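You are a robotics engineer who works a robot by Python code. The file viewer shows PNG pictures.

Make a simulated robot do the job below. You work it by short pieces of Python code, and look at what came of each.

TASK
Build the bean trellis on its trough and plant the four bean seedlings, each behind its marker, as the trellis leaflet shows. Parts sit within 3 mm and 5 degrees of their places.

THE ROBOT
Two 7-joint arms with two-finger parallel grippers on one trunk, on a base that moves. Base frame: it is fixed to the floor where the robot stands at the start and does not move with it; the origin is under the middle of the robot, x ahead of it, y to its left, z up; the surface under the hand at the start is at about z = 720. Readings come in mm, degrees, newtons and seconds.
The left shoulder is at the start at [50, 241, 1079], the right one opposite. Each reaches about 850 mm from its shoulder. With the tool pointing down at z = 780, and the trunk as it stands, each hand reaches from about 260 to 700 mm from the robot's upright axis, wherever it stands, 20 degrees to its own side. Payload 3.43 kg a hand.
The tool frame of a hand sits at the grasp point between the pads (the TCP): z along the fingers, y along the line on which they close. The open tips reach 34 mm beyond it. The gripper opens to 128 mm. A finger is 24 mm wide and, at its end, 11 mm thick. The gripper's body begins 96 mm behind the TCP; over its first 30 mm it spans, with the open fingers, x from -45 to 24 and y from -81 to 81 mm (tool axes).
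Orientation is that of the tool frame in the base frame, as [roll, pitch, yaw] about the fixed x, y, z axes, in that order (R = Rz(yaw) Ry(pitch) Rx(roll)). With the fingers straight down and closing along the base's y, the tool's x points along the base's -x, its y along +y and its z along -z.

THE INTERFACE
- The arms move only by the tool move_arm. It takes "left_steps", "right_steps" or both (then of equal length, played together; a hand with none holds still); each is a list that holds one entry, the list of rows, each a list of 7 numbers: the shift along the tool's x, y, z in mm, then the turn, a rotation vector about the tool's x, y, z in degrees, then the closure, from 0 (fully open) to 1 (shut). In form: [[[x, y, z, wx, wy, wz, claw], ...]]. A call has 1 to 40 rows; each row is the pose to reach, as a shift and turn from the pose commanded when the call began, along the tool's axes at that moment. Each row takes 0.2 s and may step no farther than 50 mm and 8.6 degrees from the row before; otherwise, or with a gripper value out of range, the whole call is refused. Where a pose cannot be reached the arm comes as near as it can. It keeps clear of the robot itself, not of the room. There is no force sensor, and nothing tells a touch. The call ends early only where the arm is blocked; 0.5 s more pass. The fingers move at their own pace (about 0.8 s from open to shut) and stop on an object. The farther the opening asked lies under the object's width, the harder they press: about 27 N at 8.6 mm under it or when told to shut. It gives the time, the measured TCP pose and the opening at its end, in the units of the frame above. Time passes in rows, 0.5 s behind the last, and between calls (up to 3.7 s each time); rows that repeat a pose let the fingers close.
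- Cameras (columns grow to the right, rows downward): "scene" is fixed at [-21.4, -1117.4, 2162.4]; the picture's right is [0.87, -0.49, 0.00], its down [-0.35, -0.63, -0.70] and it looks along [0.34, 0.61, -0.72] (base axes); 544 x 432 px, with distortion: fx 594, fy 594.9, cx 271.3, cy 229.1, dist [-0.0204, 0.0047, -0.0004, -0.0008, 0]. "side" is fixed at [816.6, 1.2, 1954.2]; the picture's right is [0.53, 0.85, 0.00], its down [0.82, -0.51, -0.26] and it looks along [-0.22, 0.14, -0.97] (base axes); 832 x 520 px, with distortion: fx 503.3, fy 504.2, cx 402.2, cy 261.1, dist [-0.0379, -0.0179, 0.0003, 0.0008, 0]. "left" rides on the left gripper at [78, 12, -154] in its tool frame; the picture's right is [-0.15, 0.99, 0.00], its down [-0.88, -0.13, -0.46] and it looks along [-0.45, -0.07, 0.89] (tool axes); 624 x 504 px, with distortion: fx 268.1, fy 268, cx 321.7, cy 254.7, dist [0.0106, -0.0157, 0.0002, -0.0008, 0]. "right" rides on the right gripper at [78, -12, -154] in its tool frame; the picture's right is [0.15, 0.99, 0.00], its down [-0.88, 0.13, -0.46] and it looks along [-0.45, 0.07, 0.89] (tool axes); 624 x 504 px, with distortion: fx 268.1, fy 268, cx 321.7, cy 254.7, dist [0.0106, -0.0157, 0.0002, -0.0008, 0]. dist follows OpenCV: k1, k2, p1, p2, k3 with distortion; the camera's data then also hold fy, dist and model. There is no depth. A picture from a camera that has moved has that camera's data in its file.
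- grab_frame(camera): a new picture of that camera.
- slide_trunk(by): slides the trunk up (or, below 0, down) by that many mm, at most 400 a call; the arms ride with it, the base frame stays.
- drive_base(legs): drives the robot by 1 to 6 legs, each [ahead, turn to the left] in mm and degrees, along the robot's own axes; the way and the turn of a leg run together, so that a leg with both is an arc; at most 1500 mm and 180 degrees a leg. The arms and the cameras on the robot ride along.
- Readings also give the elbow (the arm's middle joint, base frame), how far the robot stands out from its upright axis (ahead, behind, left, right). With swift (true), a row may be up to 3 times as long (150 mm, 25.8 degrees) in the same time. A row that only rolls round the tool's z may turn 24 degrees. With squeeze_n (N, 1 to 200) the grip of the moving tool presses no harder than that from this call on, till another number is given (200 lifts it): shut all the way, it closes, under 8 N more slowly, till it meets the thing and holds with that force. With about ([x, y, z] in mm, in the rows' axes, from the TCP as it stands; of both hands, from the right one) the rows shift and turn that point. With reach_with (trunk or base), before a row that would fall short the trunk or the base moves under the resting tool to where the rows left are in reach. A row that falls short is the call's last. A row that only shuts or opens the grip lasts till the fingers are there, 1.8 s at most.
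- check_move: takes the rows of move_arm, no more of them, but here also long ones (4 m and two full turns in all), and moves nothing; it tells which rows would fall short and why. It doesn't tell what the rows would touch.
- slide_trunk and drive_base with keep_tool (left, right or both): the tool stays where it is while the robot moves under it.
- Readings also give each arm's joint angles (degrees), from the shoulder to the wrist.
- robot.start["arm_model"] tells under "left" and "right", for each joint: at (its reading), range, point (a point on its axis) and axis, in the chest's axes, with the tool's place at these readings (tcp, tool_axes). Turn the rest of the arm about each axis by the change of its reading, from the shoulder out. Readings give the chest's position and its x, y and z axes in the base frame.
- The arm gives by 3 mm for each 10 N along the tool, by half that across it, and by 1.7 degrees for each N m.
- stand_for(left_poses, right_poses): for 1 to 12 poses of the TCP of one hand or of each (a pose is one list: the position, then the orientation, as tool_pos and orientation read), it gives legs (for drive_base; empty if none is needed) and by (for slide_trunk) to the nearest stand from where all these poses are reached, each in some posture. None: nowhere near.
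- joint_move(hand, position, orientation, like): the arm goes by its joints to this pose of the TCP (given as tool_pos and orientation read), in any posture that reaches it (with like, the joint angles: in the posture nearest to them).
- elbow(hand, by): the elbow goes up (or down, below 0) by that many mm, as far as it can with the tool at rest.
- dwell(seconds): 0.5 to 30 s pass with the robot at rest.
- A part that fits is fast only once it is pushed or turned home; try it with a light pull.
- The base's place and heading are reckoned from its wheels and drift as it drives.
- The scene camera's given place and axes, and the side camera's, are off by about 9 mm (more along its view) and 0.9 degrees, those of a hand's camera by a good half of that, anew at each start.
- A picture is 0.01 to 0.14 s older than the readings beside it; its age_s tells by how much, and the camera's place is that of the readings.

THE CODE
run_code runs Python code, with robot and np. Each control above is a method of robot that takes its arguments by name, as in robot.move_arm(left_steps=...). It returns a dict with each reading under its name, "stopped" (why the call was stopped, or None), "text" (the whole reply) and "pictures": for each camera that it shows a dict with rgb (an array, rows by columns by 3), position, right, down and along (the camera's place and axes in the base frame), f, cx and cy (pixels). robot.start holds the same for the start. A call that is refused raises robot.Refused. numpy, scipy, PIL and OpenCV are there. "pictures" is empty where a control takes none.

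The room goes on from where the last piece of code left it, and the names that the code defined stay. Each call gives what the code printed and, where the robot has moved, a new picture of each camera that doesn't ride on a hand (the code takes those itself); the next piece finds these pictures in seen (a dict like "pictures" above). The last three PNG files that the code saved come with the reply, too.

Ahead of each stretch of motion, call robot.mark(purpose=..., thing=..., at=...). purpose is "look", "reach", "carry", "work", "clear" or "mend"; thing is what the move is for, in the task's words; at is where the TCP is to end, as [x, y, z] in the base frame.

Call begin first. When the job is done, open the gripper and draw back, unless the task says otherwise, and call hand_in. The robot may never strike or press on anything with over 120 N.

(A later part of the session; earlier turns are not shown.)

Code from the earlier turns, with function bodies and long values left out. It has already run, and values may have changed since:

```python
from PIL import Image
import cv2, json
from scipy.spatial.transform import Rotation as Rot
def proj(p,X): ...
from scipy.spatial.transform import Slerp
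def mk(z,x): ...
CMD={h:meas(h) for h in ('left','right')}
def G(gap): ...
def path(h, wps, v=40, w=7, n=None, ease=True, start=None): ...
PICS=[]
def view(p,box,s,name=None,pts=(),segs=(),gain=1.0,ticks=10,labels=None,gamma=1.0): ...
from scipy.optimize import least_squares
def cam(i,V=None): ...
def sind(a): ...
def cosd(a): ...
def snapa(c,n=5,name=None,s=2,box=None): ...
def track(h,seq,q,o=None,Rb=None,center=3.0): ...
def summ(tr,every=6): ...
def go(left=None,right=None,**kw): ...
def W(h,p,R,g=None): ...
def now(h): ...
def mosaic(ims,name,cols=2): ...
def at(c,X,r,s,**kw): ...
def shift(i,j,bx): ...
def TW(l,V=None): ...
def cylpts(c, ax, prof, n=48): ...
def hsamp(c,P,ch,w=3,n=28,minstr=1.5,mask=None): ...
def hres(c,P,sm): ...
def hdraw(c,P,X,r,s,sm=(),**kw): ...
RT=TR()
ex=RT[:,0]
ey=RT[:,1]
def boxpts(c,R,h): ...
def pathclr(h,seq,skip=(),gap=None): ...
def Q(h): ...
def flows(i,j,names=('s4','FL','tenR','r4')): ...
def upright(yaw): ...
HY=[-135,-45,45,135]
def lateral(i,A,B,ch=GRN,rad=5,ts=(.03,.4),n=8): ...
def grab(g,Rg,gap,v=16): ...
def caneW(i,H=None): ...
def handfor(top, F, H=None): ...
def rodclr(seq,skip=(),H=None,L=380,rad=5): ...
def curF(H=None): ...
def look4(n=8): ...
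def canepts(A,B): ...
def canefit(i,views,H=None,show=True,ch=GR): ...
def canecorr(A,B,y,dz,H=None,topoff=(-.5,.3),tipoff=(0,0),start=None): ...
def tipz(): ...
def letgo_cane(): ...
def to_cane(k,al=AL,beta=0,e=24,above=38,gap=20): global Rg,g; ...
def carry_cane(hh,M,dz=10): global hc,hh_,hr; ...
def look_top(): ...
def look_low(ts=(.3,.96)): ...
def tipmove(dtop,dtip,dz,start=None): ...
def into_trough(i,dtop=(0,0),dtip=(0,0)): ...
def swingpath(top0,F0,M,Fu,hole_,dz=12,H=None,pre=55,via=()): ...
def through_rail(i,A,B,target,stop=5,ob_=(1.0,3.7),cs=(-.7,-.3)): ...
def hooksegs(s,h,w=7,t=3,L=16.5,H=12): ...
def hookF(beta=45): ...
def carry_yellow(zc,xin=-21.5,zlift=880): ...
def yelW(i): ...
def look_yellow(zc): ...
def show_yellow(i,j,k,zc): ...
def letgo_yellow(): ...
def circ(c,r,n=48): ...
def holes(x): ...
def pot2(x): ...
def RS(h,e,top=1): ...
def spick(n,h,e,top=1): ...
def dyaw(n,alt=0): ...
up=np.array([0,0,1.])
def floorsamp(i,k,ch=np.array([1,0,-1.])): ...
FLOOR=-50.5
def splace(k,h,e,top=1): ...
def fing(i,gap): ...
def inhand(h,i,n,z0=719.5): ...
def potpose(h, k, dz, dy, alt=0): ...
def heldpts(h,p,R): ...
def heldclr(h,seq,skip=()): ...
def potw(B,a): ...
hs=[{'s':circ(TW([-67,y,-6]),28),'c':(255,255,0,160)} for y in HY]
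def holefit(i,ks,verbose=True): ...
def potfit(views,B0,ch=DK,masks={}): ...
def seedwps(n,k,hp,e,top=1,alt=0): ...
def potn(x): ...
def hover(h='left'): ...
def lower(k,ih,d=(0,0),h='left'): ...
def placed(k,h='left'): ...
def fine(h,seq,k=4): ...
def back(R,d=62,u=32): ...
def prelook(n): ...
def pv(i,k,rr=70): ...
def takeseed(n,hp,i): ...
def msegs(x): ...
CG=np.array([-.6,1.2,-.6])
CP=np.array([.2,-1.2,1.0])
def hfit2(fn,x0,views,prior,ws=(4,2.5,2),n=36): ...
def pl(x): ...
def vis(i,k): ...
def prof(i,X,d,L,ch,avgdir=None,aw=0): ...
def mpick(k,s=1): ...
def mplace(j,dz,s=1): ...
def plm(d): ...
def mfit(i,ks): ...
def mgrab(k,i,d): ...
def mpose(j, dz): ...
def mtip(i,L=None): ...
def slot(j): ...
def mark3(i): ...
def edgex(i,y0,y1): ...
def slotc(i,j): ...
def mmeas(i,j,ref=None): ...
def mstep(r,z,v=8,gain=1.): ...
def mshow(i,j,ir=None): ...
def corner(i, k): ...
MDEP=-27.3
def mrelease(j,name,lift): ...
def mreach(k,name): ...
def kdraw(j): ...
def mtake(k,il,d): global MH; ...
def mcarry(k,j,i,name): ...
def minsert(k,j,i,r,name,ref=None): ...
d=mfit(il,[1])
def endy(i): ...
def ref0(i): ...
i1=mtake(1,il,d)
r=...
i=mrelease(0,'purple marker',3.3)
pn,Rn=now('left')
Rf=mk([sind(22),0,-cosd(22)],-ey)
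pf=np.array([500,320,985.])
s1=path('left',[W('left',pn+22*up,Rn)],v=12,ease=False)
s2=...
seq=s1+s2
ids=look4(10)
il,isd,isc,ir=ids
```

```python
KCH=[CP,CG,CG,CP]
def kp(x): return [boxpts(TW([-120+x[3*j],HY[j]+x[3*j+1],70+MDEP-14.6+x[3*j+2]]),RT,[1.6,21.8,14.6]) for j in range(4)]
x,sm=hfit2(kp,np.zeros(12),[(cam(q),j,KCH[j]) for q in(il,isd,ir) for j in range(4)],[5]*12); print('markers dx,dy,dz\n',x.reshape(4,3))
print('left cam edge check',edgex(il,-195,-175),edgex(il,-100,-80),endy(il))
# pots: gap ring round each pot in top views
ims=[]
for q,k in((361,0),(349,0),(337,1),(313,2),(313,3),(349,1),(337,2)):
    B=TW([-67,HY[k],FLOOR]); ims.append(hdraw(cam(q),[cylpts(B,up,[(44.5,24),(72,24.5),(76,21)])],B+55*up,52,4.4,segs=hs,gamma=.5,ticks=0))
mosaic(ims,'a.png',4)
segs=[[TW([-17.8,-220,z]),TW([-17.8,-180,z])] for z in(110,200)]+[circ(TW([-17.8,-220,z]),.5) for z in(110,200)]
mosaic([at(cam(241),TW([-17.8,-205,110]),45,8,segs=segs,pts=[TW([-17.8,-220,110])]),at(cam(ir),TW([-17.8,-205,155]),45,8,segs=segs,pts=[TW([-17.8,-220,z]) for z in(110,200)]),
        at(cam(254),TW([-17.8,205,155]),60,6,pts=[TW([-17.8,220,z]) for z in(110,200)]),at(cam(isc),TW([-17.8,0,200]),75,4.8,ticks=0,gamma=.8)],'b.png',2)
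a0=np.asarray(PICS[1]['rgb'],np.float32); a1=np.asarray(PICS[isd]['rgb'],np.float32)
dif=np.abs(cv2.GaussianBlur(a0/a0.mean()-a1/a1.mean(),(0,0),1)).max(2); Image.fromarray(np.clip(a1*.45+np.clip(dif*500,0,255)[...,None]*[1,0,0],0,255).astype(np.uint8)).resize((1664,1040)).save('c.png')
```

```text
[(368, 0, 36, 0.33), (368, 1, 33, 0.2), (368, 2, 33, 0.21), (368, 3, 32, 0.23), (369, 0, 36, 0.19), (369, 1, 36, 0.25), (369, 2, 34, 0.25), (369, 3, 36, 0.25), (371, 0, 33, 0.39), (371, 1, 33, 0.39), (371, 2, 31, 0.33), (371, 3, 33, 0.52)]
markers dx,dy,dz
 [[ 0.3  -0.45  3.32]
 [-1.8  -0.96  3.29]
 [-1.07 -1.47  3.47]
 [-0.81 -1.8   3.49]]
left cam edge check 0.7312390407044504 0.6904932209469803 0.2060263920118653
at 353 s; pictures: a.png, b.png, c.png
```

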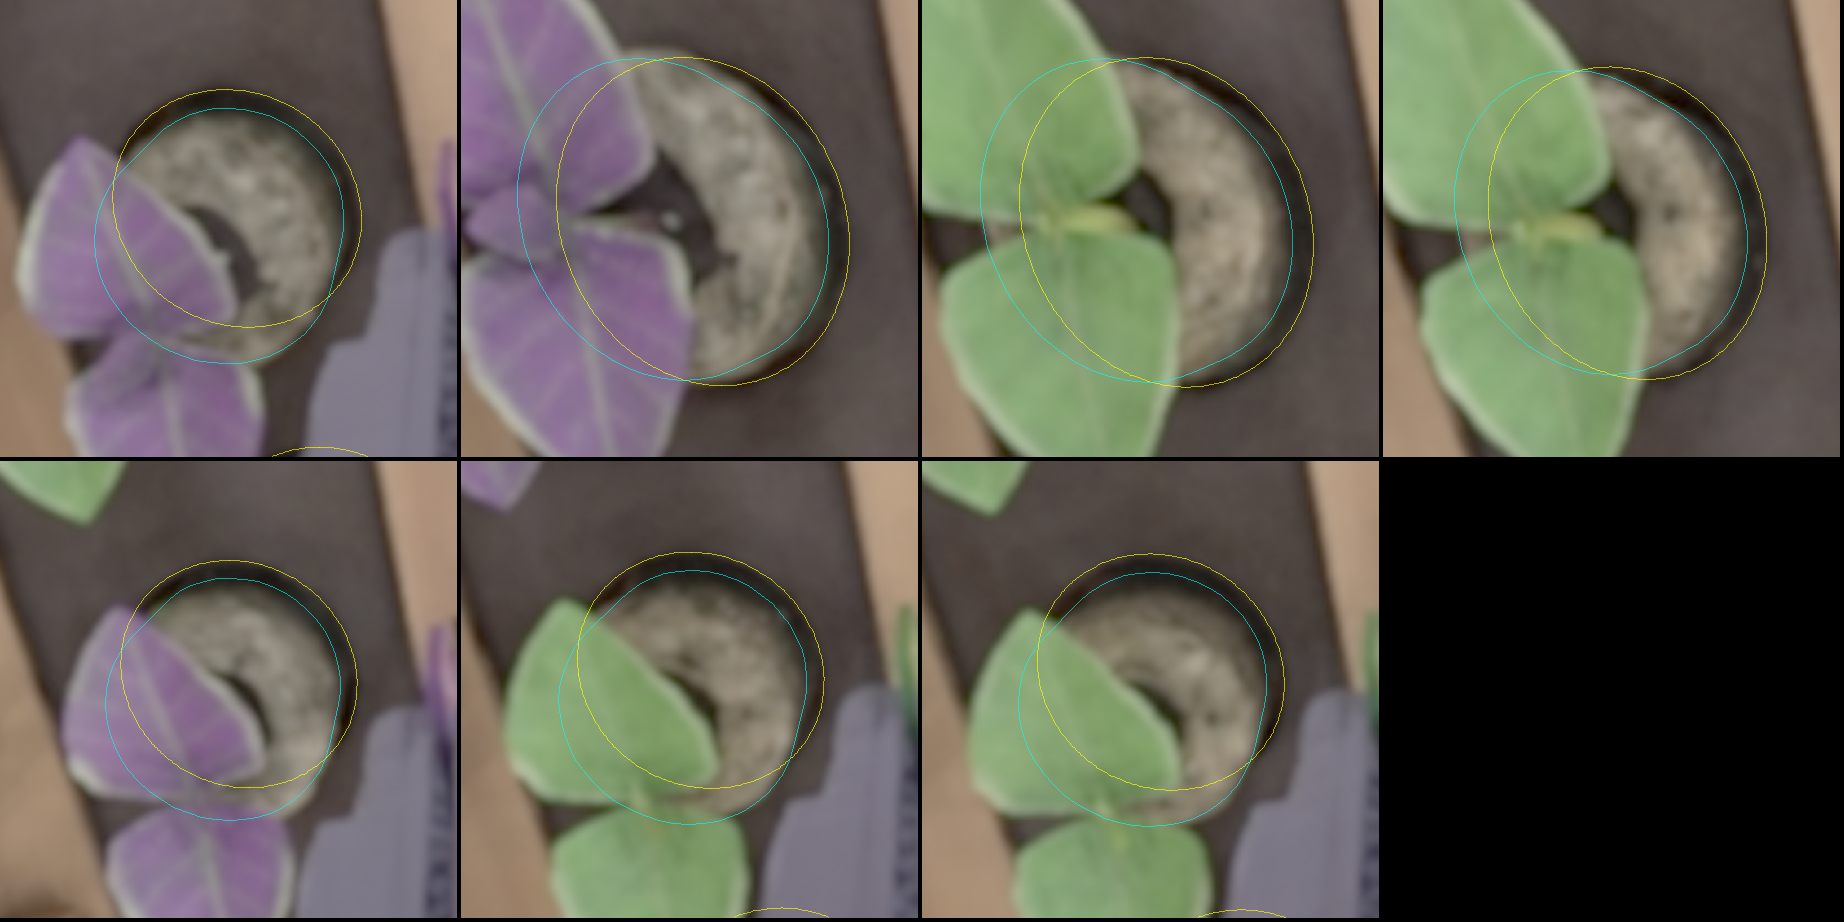

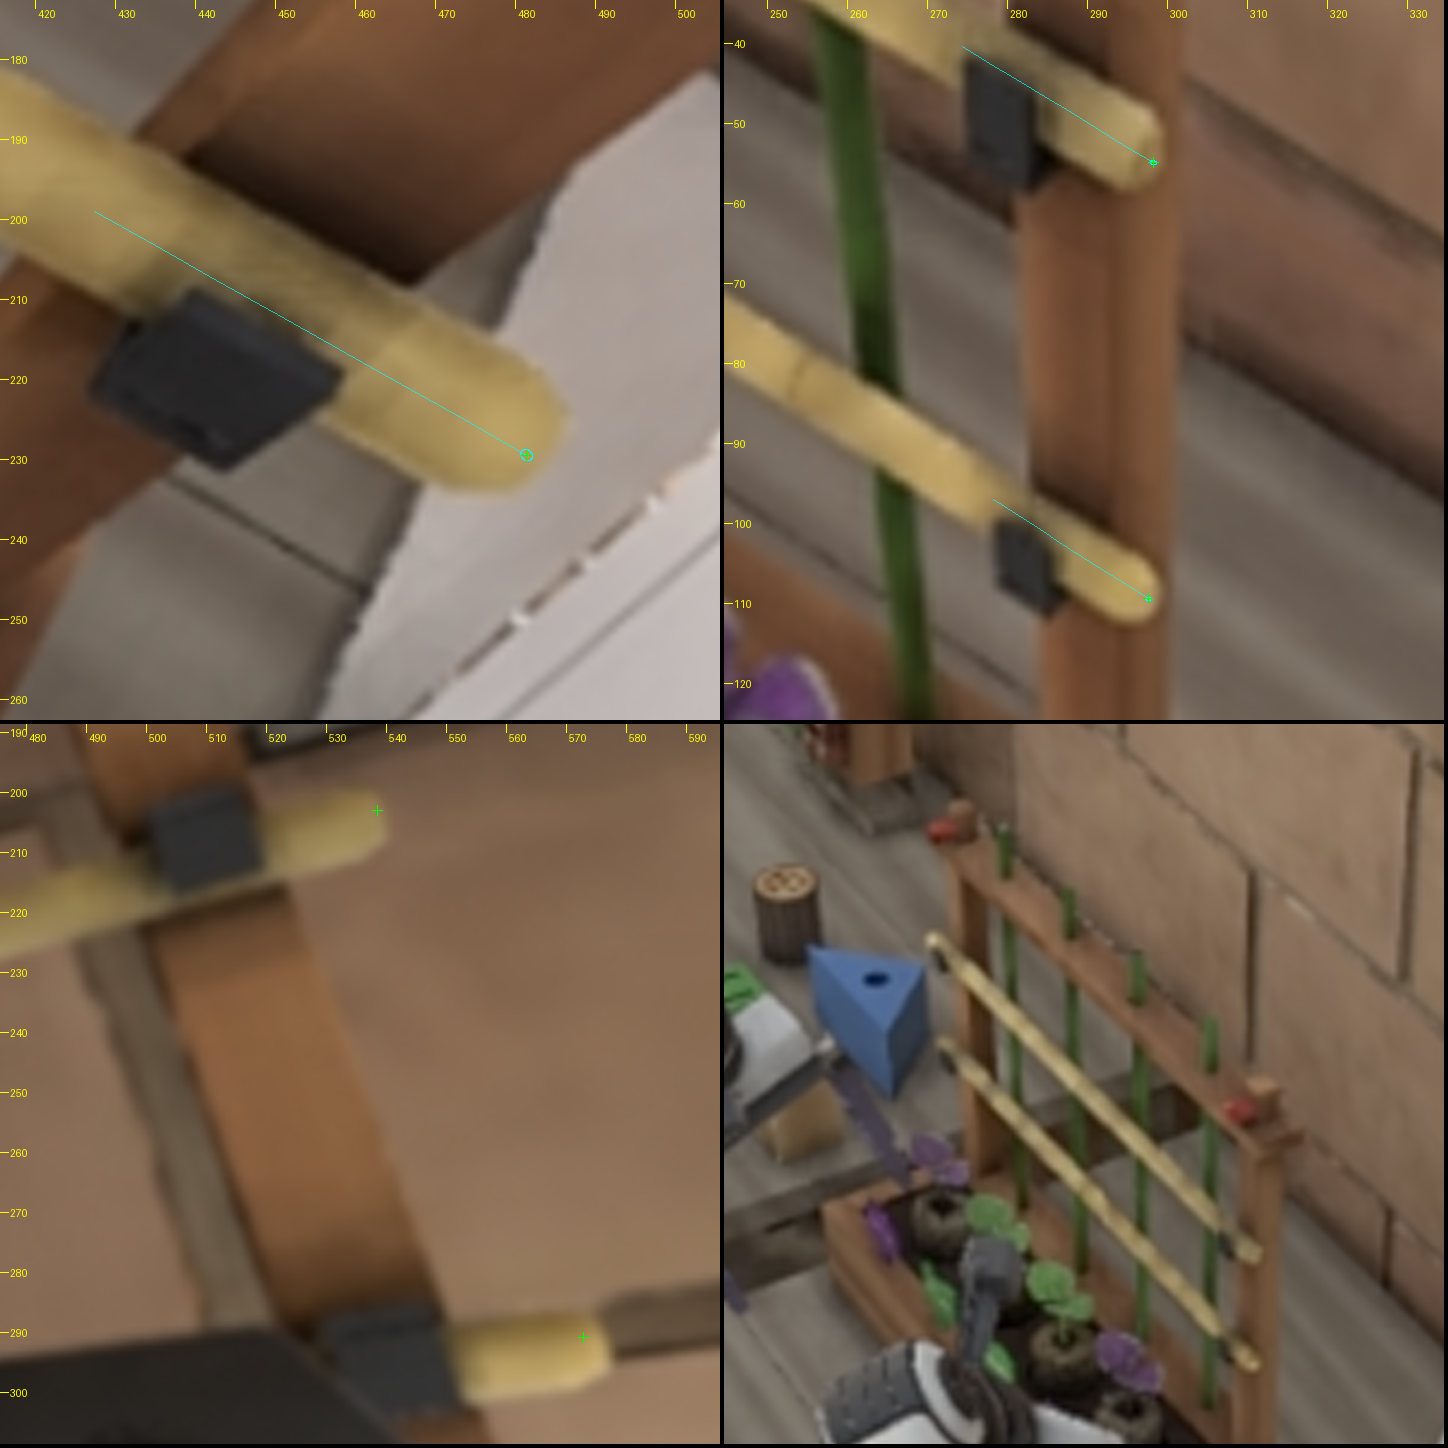

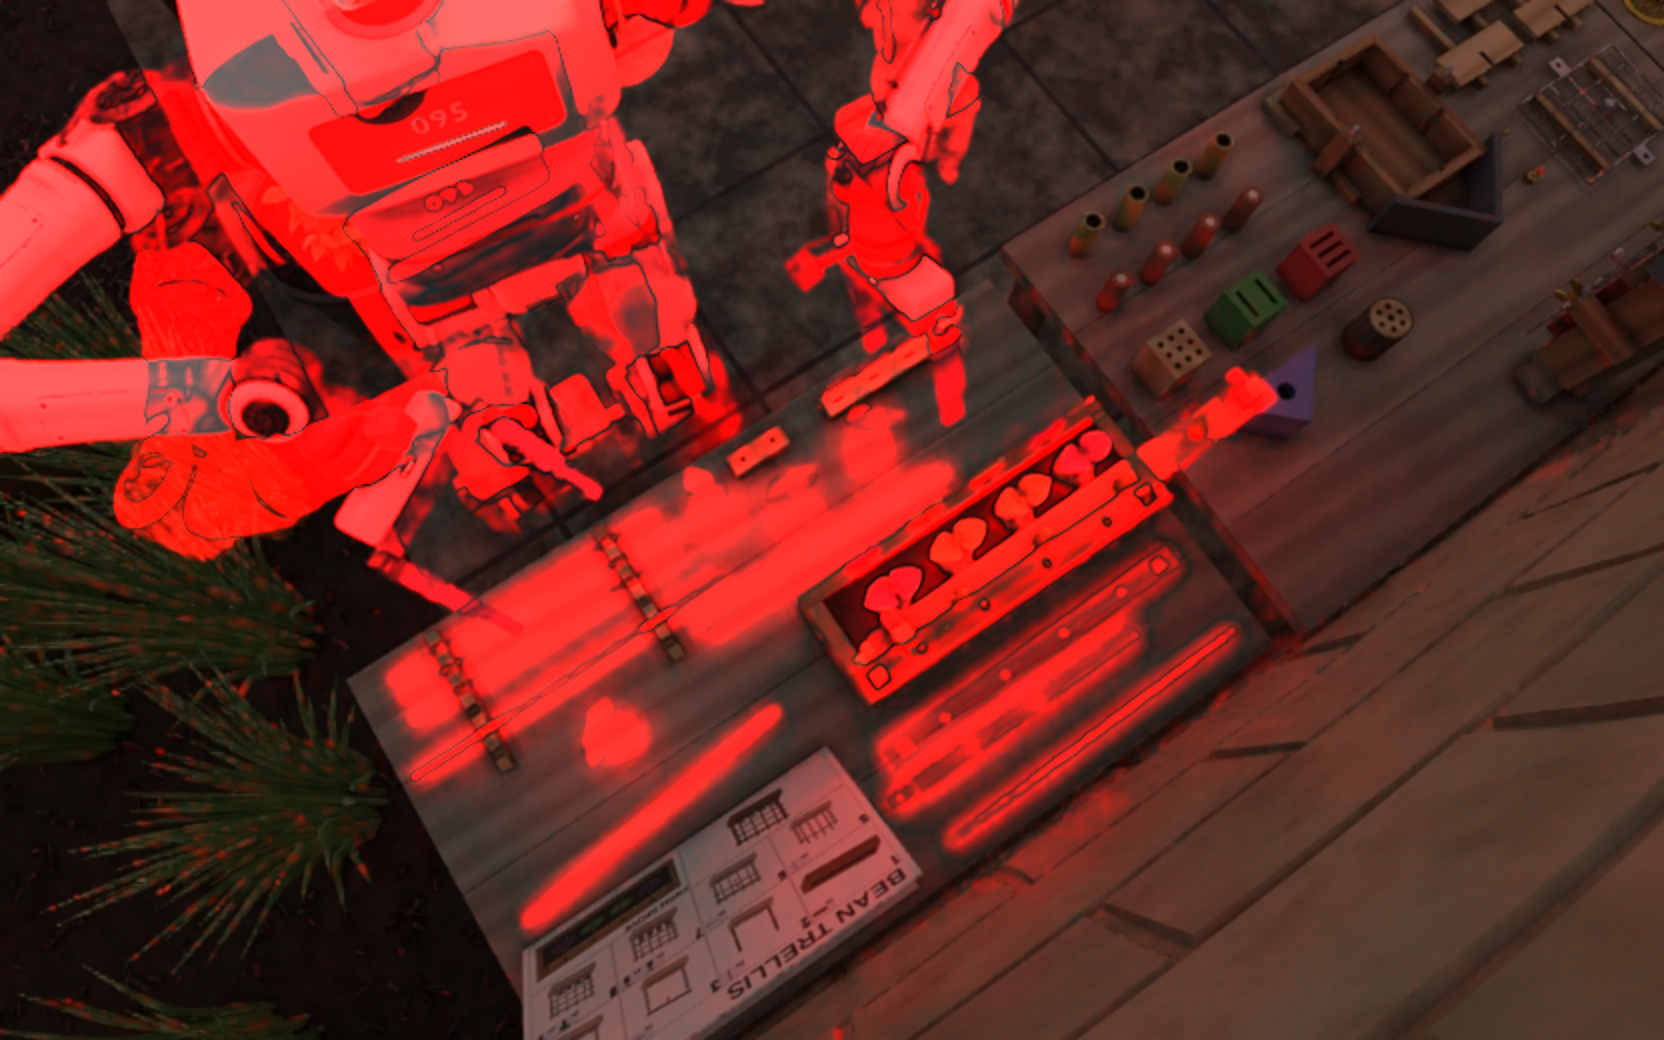

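```python
ims=[at(cam(il),TW([-120,HY[j],22]),32,12,gamma=.7,segs=kdraw(j)+[slot(j)],ticks=0) for j in(0,1)]
mosaic(ims,'a.png',2)
def cane(x,s,z): return cylpts(TW([-17.8+x[0],s*220+x[1],z+x[2]]),-s*ey,[(0,x[3]-2),(4,x[3]),(22,x[3])],32)
YC=np.array([.3,.9,-1.2]); ims=[]
def endfit(q,s,z):
    c=cam(q); x=np.array([0,0,0,5.6]); 
    for w in(4,2.5,2):
        P=cane(x,s,z); e=proj(c,TW([-17.8,s*220,z])); b=proj(c,TW([-17.8,s*200,z])); L=np.linalg.norm(e-b); dr=(e-b)/L
        sm=hsamp(c,P,YC,w,90,minstr=.8,mask=lambda uv:(uv-b)@dr>.35*L)
        x=least_squares(lambda x:np.r_[hres(c,cane(x,s,z),sm),x[0]*.2,x[1]*.02,x[2]*.2,(x[3]-5.6)*2],x,loss='soft_l1',f_scale=.4).x
    ims.append(hdraw(c,[cane(x,s,z)],TW([-17.8,s*207,z]),1.6*L,200/(1.6*L),sm=sm,ticks=0,gamma=.8)); print(q,'end',s,'z',z,x,len(sm)); return x
for q,s,z in((228,1,200),(228,1,110),(254,1,200),(254,1,110),(232,1,110),(241,-1,110),(ir,-1,200),(ir,-1,110),(257,-1,200),(257,-1,110)): endfit(q,s,z)
mosaic(ims,'b.png',4)
```

```text
228 end 1 z 200 [-1.06  2.46  0.12  5.96] 57
228 end 1 z 110 [-0.56  1.05  0.27  5.96] 53
254 end 1 z 200 [0.42 1.82 1.15 5.17] 55
254 end 1 z 110 [ 0.29 -0.1   0.59  5.53] 49
232 end 1 z 110 [0.14 0.15 0.52 5.62] 50
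241 end -1 z 110 [-0.08  0.11  0.67  5.88] 49
371 end -1 z 200 [0.01 1.49 0.1  5.65] 43
371 end -1 z 110 [-0.43  0.61 -0.15  5.87] 46
257 end -1 z 200 [0.2  1.78 0.44 5.65] 42
257 end -1 z 110 [-0.1   0.92  0.11  5.82] 45
at 353 s; pictures: a.png, b.png
```

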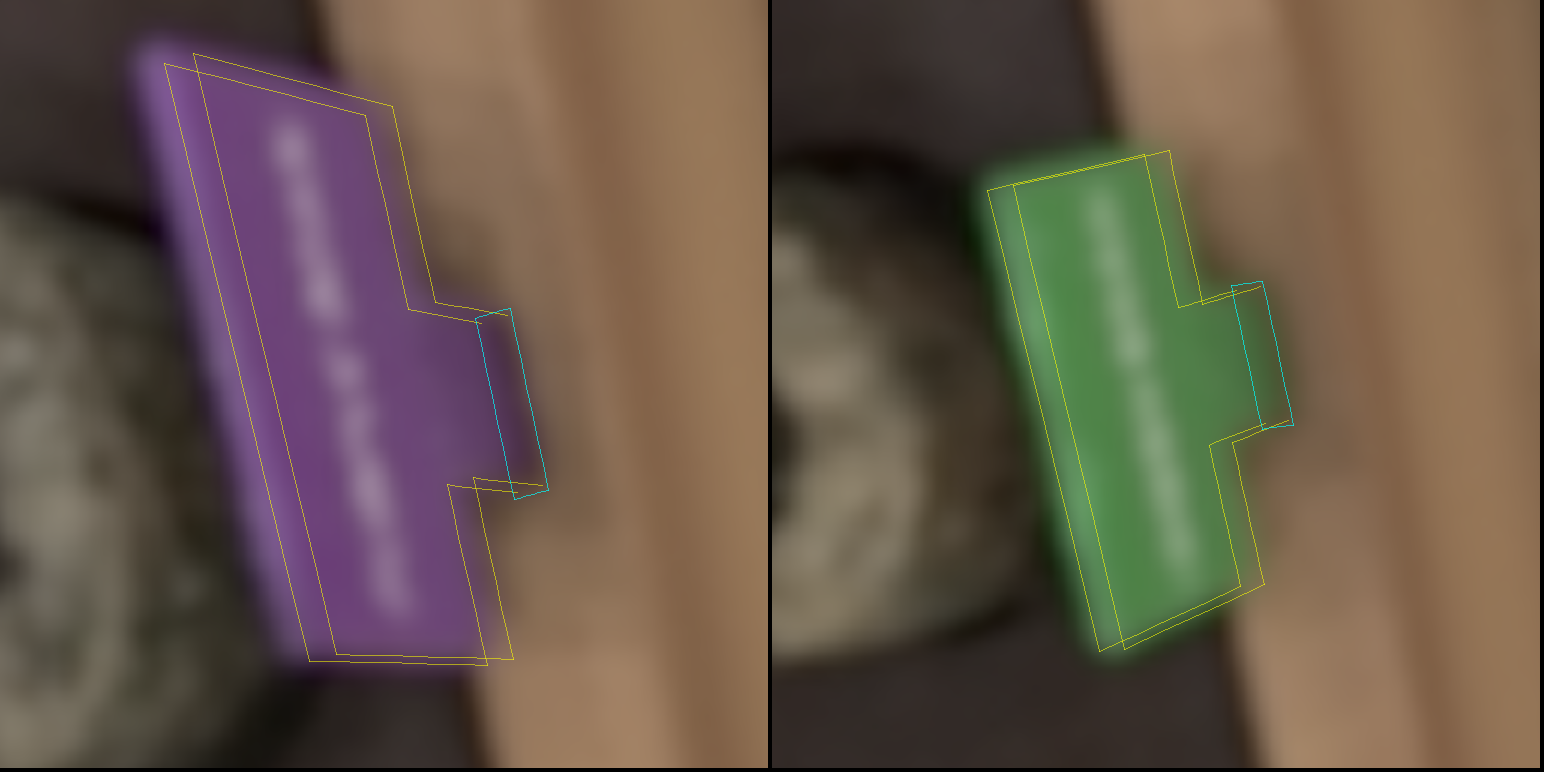

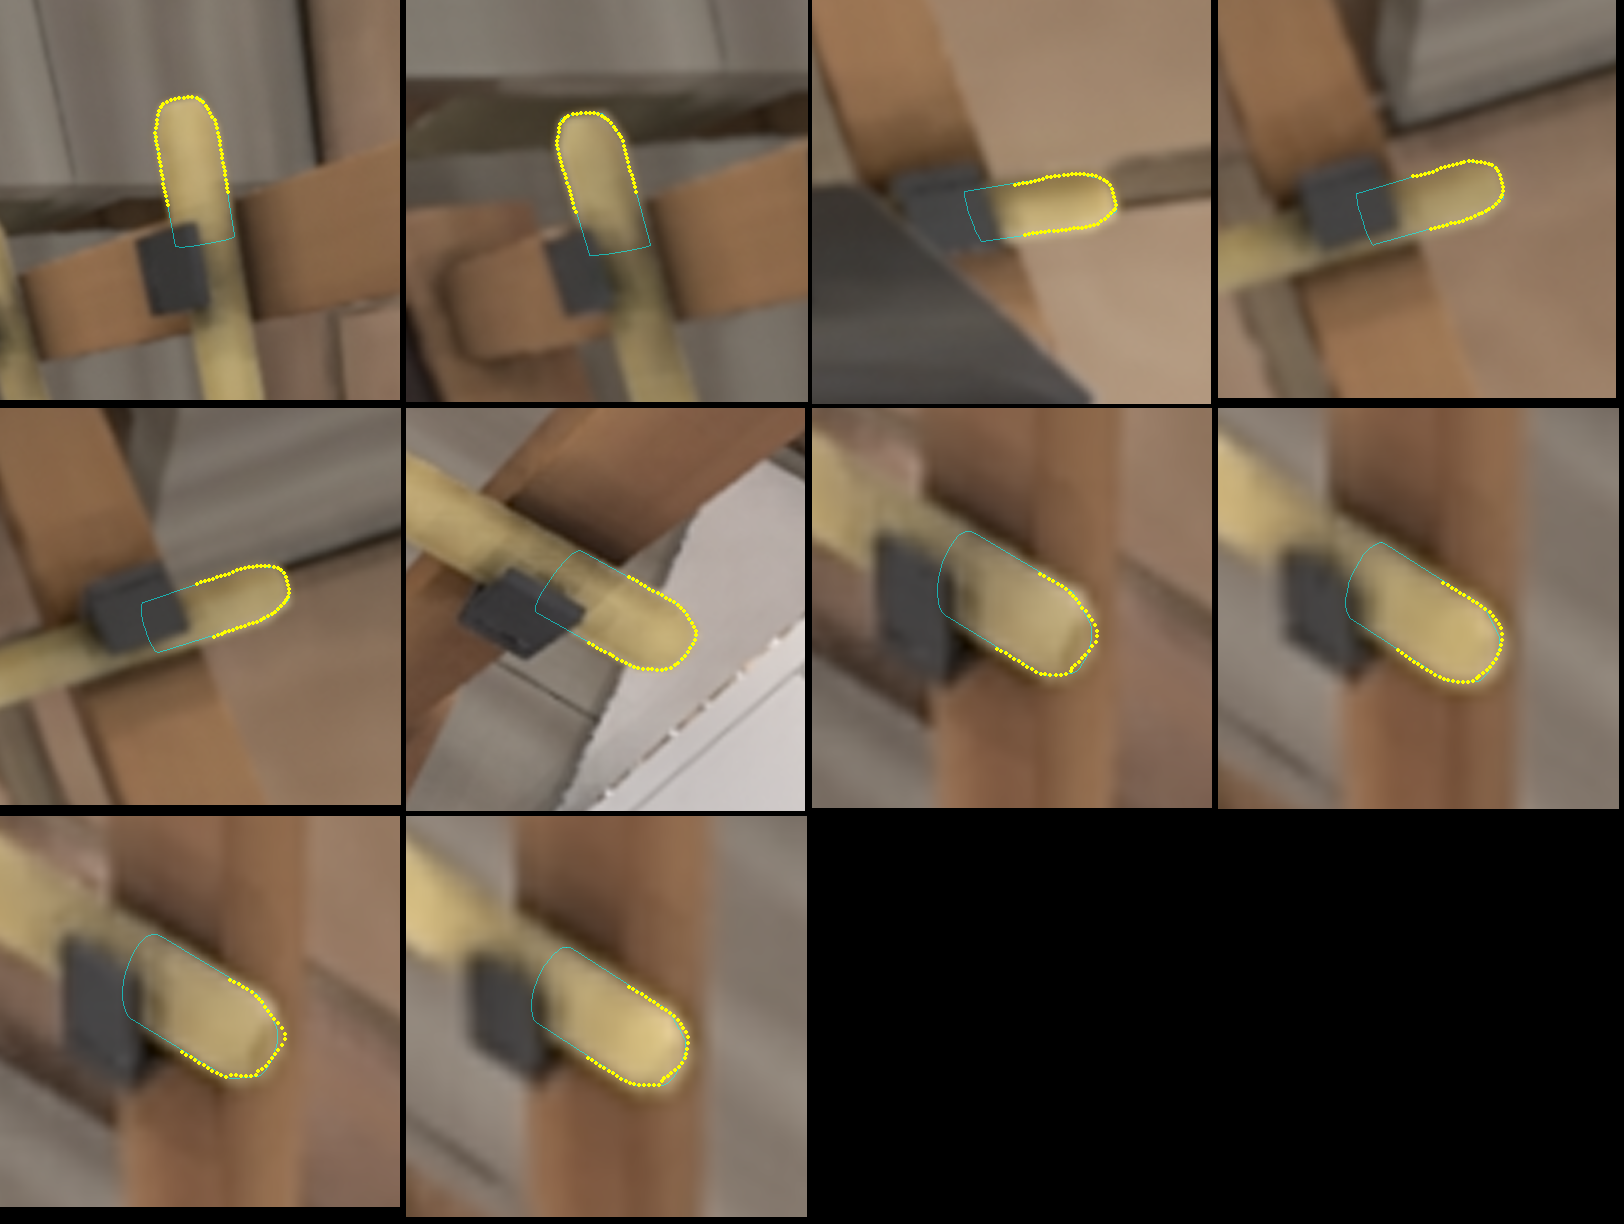

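```python
rp=[q for q in range(313,372) if PICS[q]['cam']=='right']; print(rp)
pressed={3:329,2:341,1:353,0:366}; ims=[]
for j in range(4):
    q=pressed[j]; X=TW([-120,HY[j]-22,14]); u,v=np.round(proj(cam(ir),X)).astype(int)
    # trough reference shift between the two pictures
    ref=shift(q,ir,(255,160,300,205)); s=shift(q,ir,(u-5,v-6,u+4,v+5))
    jz=proj(cam(ir),X+up)-proj(cam(ir),X); jx=proj(cam(ir),X+ex)-proj(cam(ir),X)
    d=np.array(s[:2])-ref[:2]; print(j,PICS[q]['cam'],'px',d,s[2],ref,'=> dx,dz mm',np.linalg.solve(np.c_[jx,jz],d))
    ims+=[view(cam(q),(u-16,v-20,u+10,v+8),14,ticks=5,gamma=.8),view(cam(ir),(u-16,v-20,u+10,v+8),14,ticks=5,gamma=.8)]
mosaic(ims,'a.png',4)
```

```text
[316, 318, 320, 322, 324, 327, 329, 334, 338, 341, 346, 350, 353, 358, 362, 366, 371]
0 right px [0.25 0.  ] 0.98 (np.float64(-0.25), np.float64(0.0), 0.99) => dx,dz mm [ 0.54 -0.58]
1 right px [0.  0.5] 0.94 (np.float64(0.0), np.float64(0.0), 1.0) => dx,dz mm [-0.45 -0.97]
2 right px [0.25 0.25] 0.98 (np.float64(0.0), np.float64(0.0), 1.0) => dx,dz mm [ 0.19 -0.78]
3 right px [-0.75 -0.25] 0.93 (np.float64(0.0), np.float64(0.25), 1.0) => dx,dz mm [-1.02  1.29]
at 353 s; pictures: a.png
```

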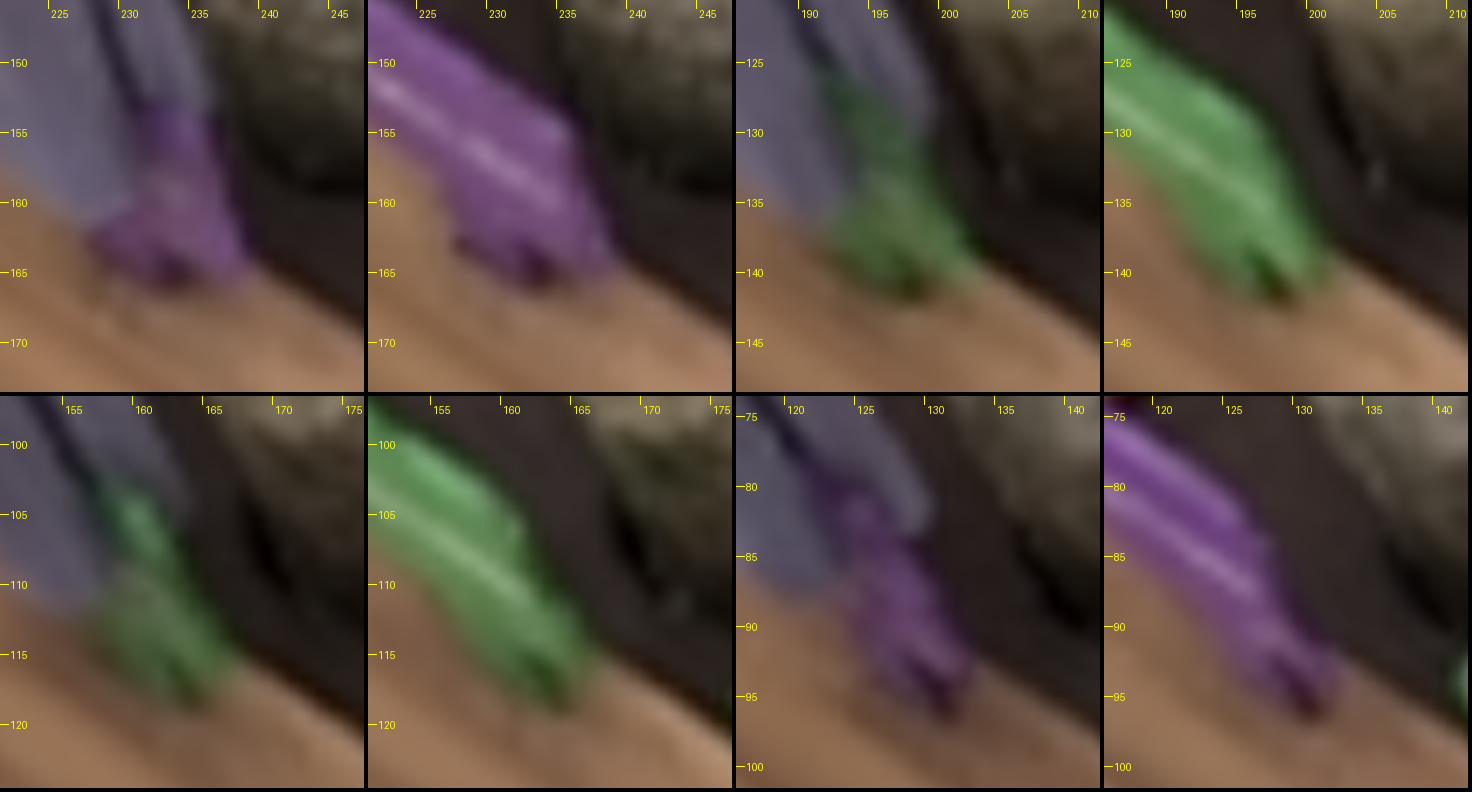

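Request:
hand_in()

```text
Handed in.
```

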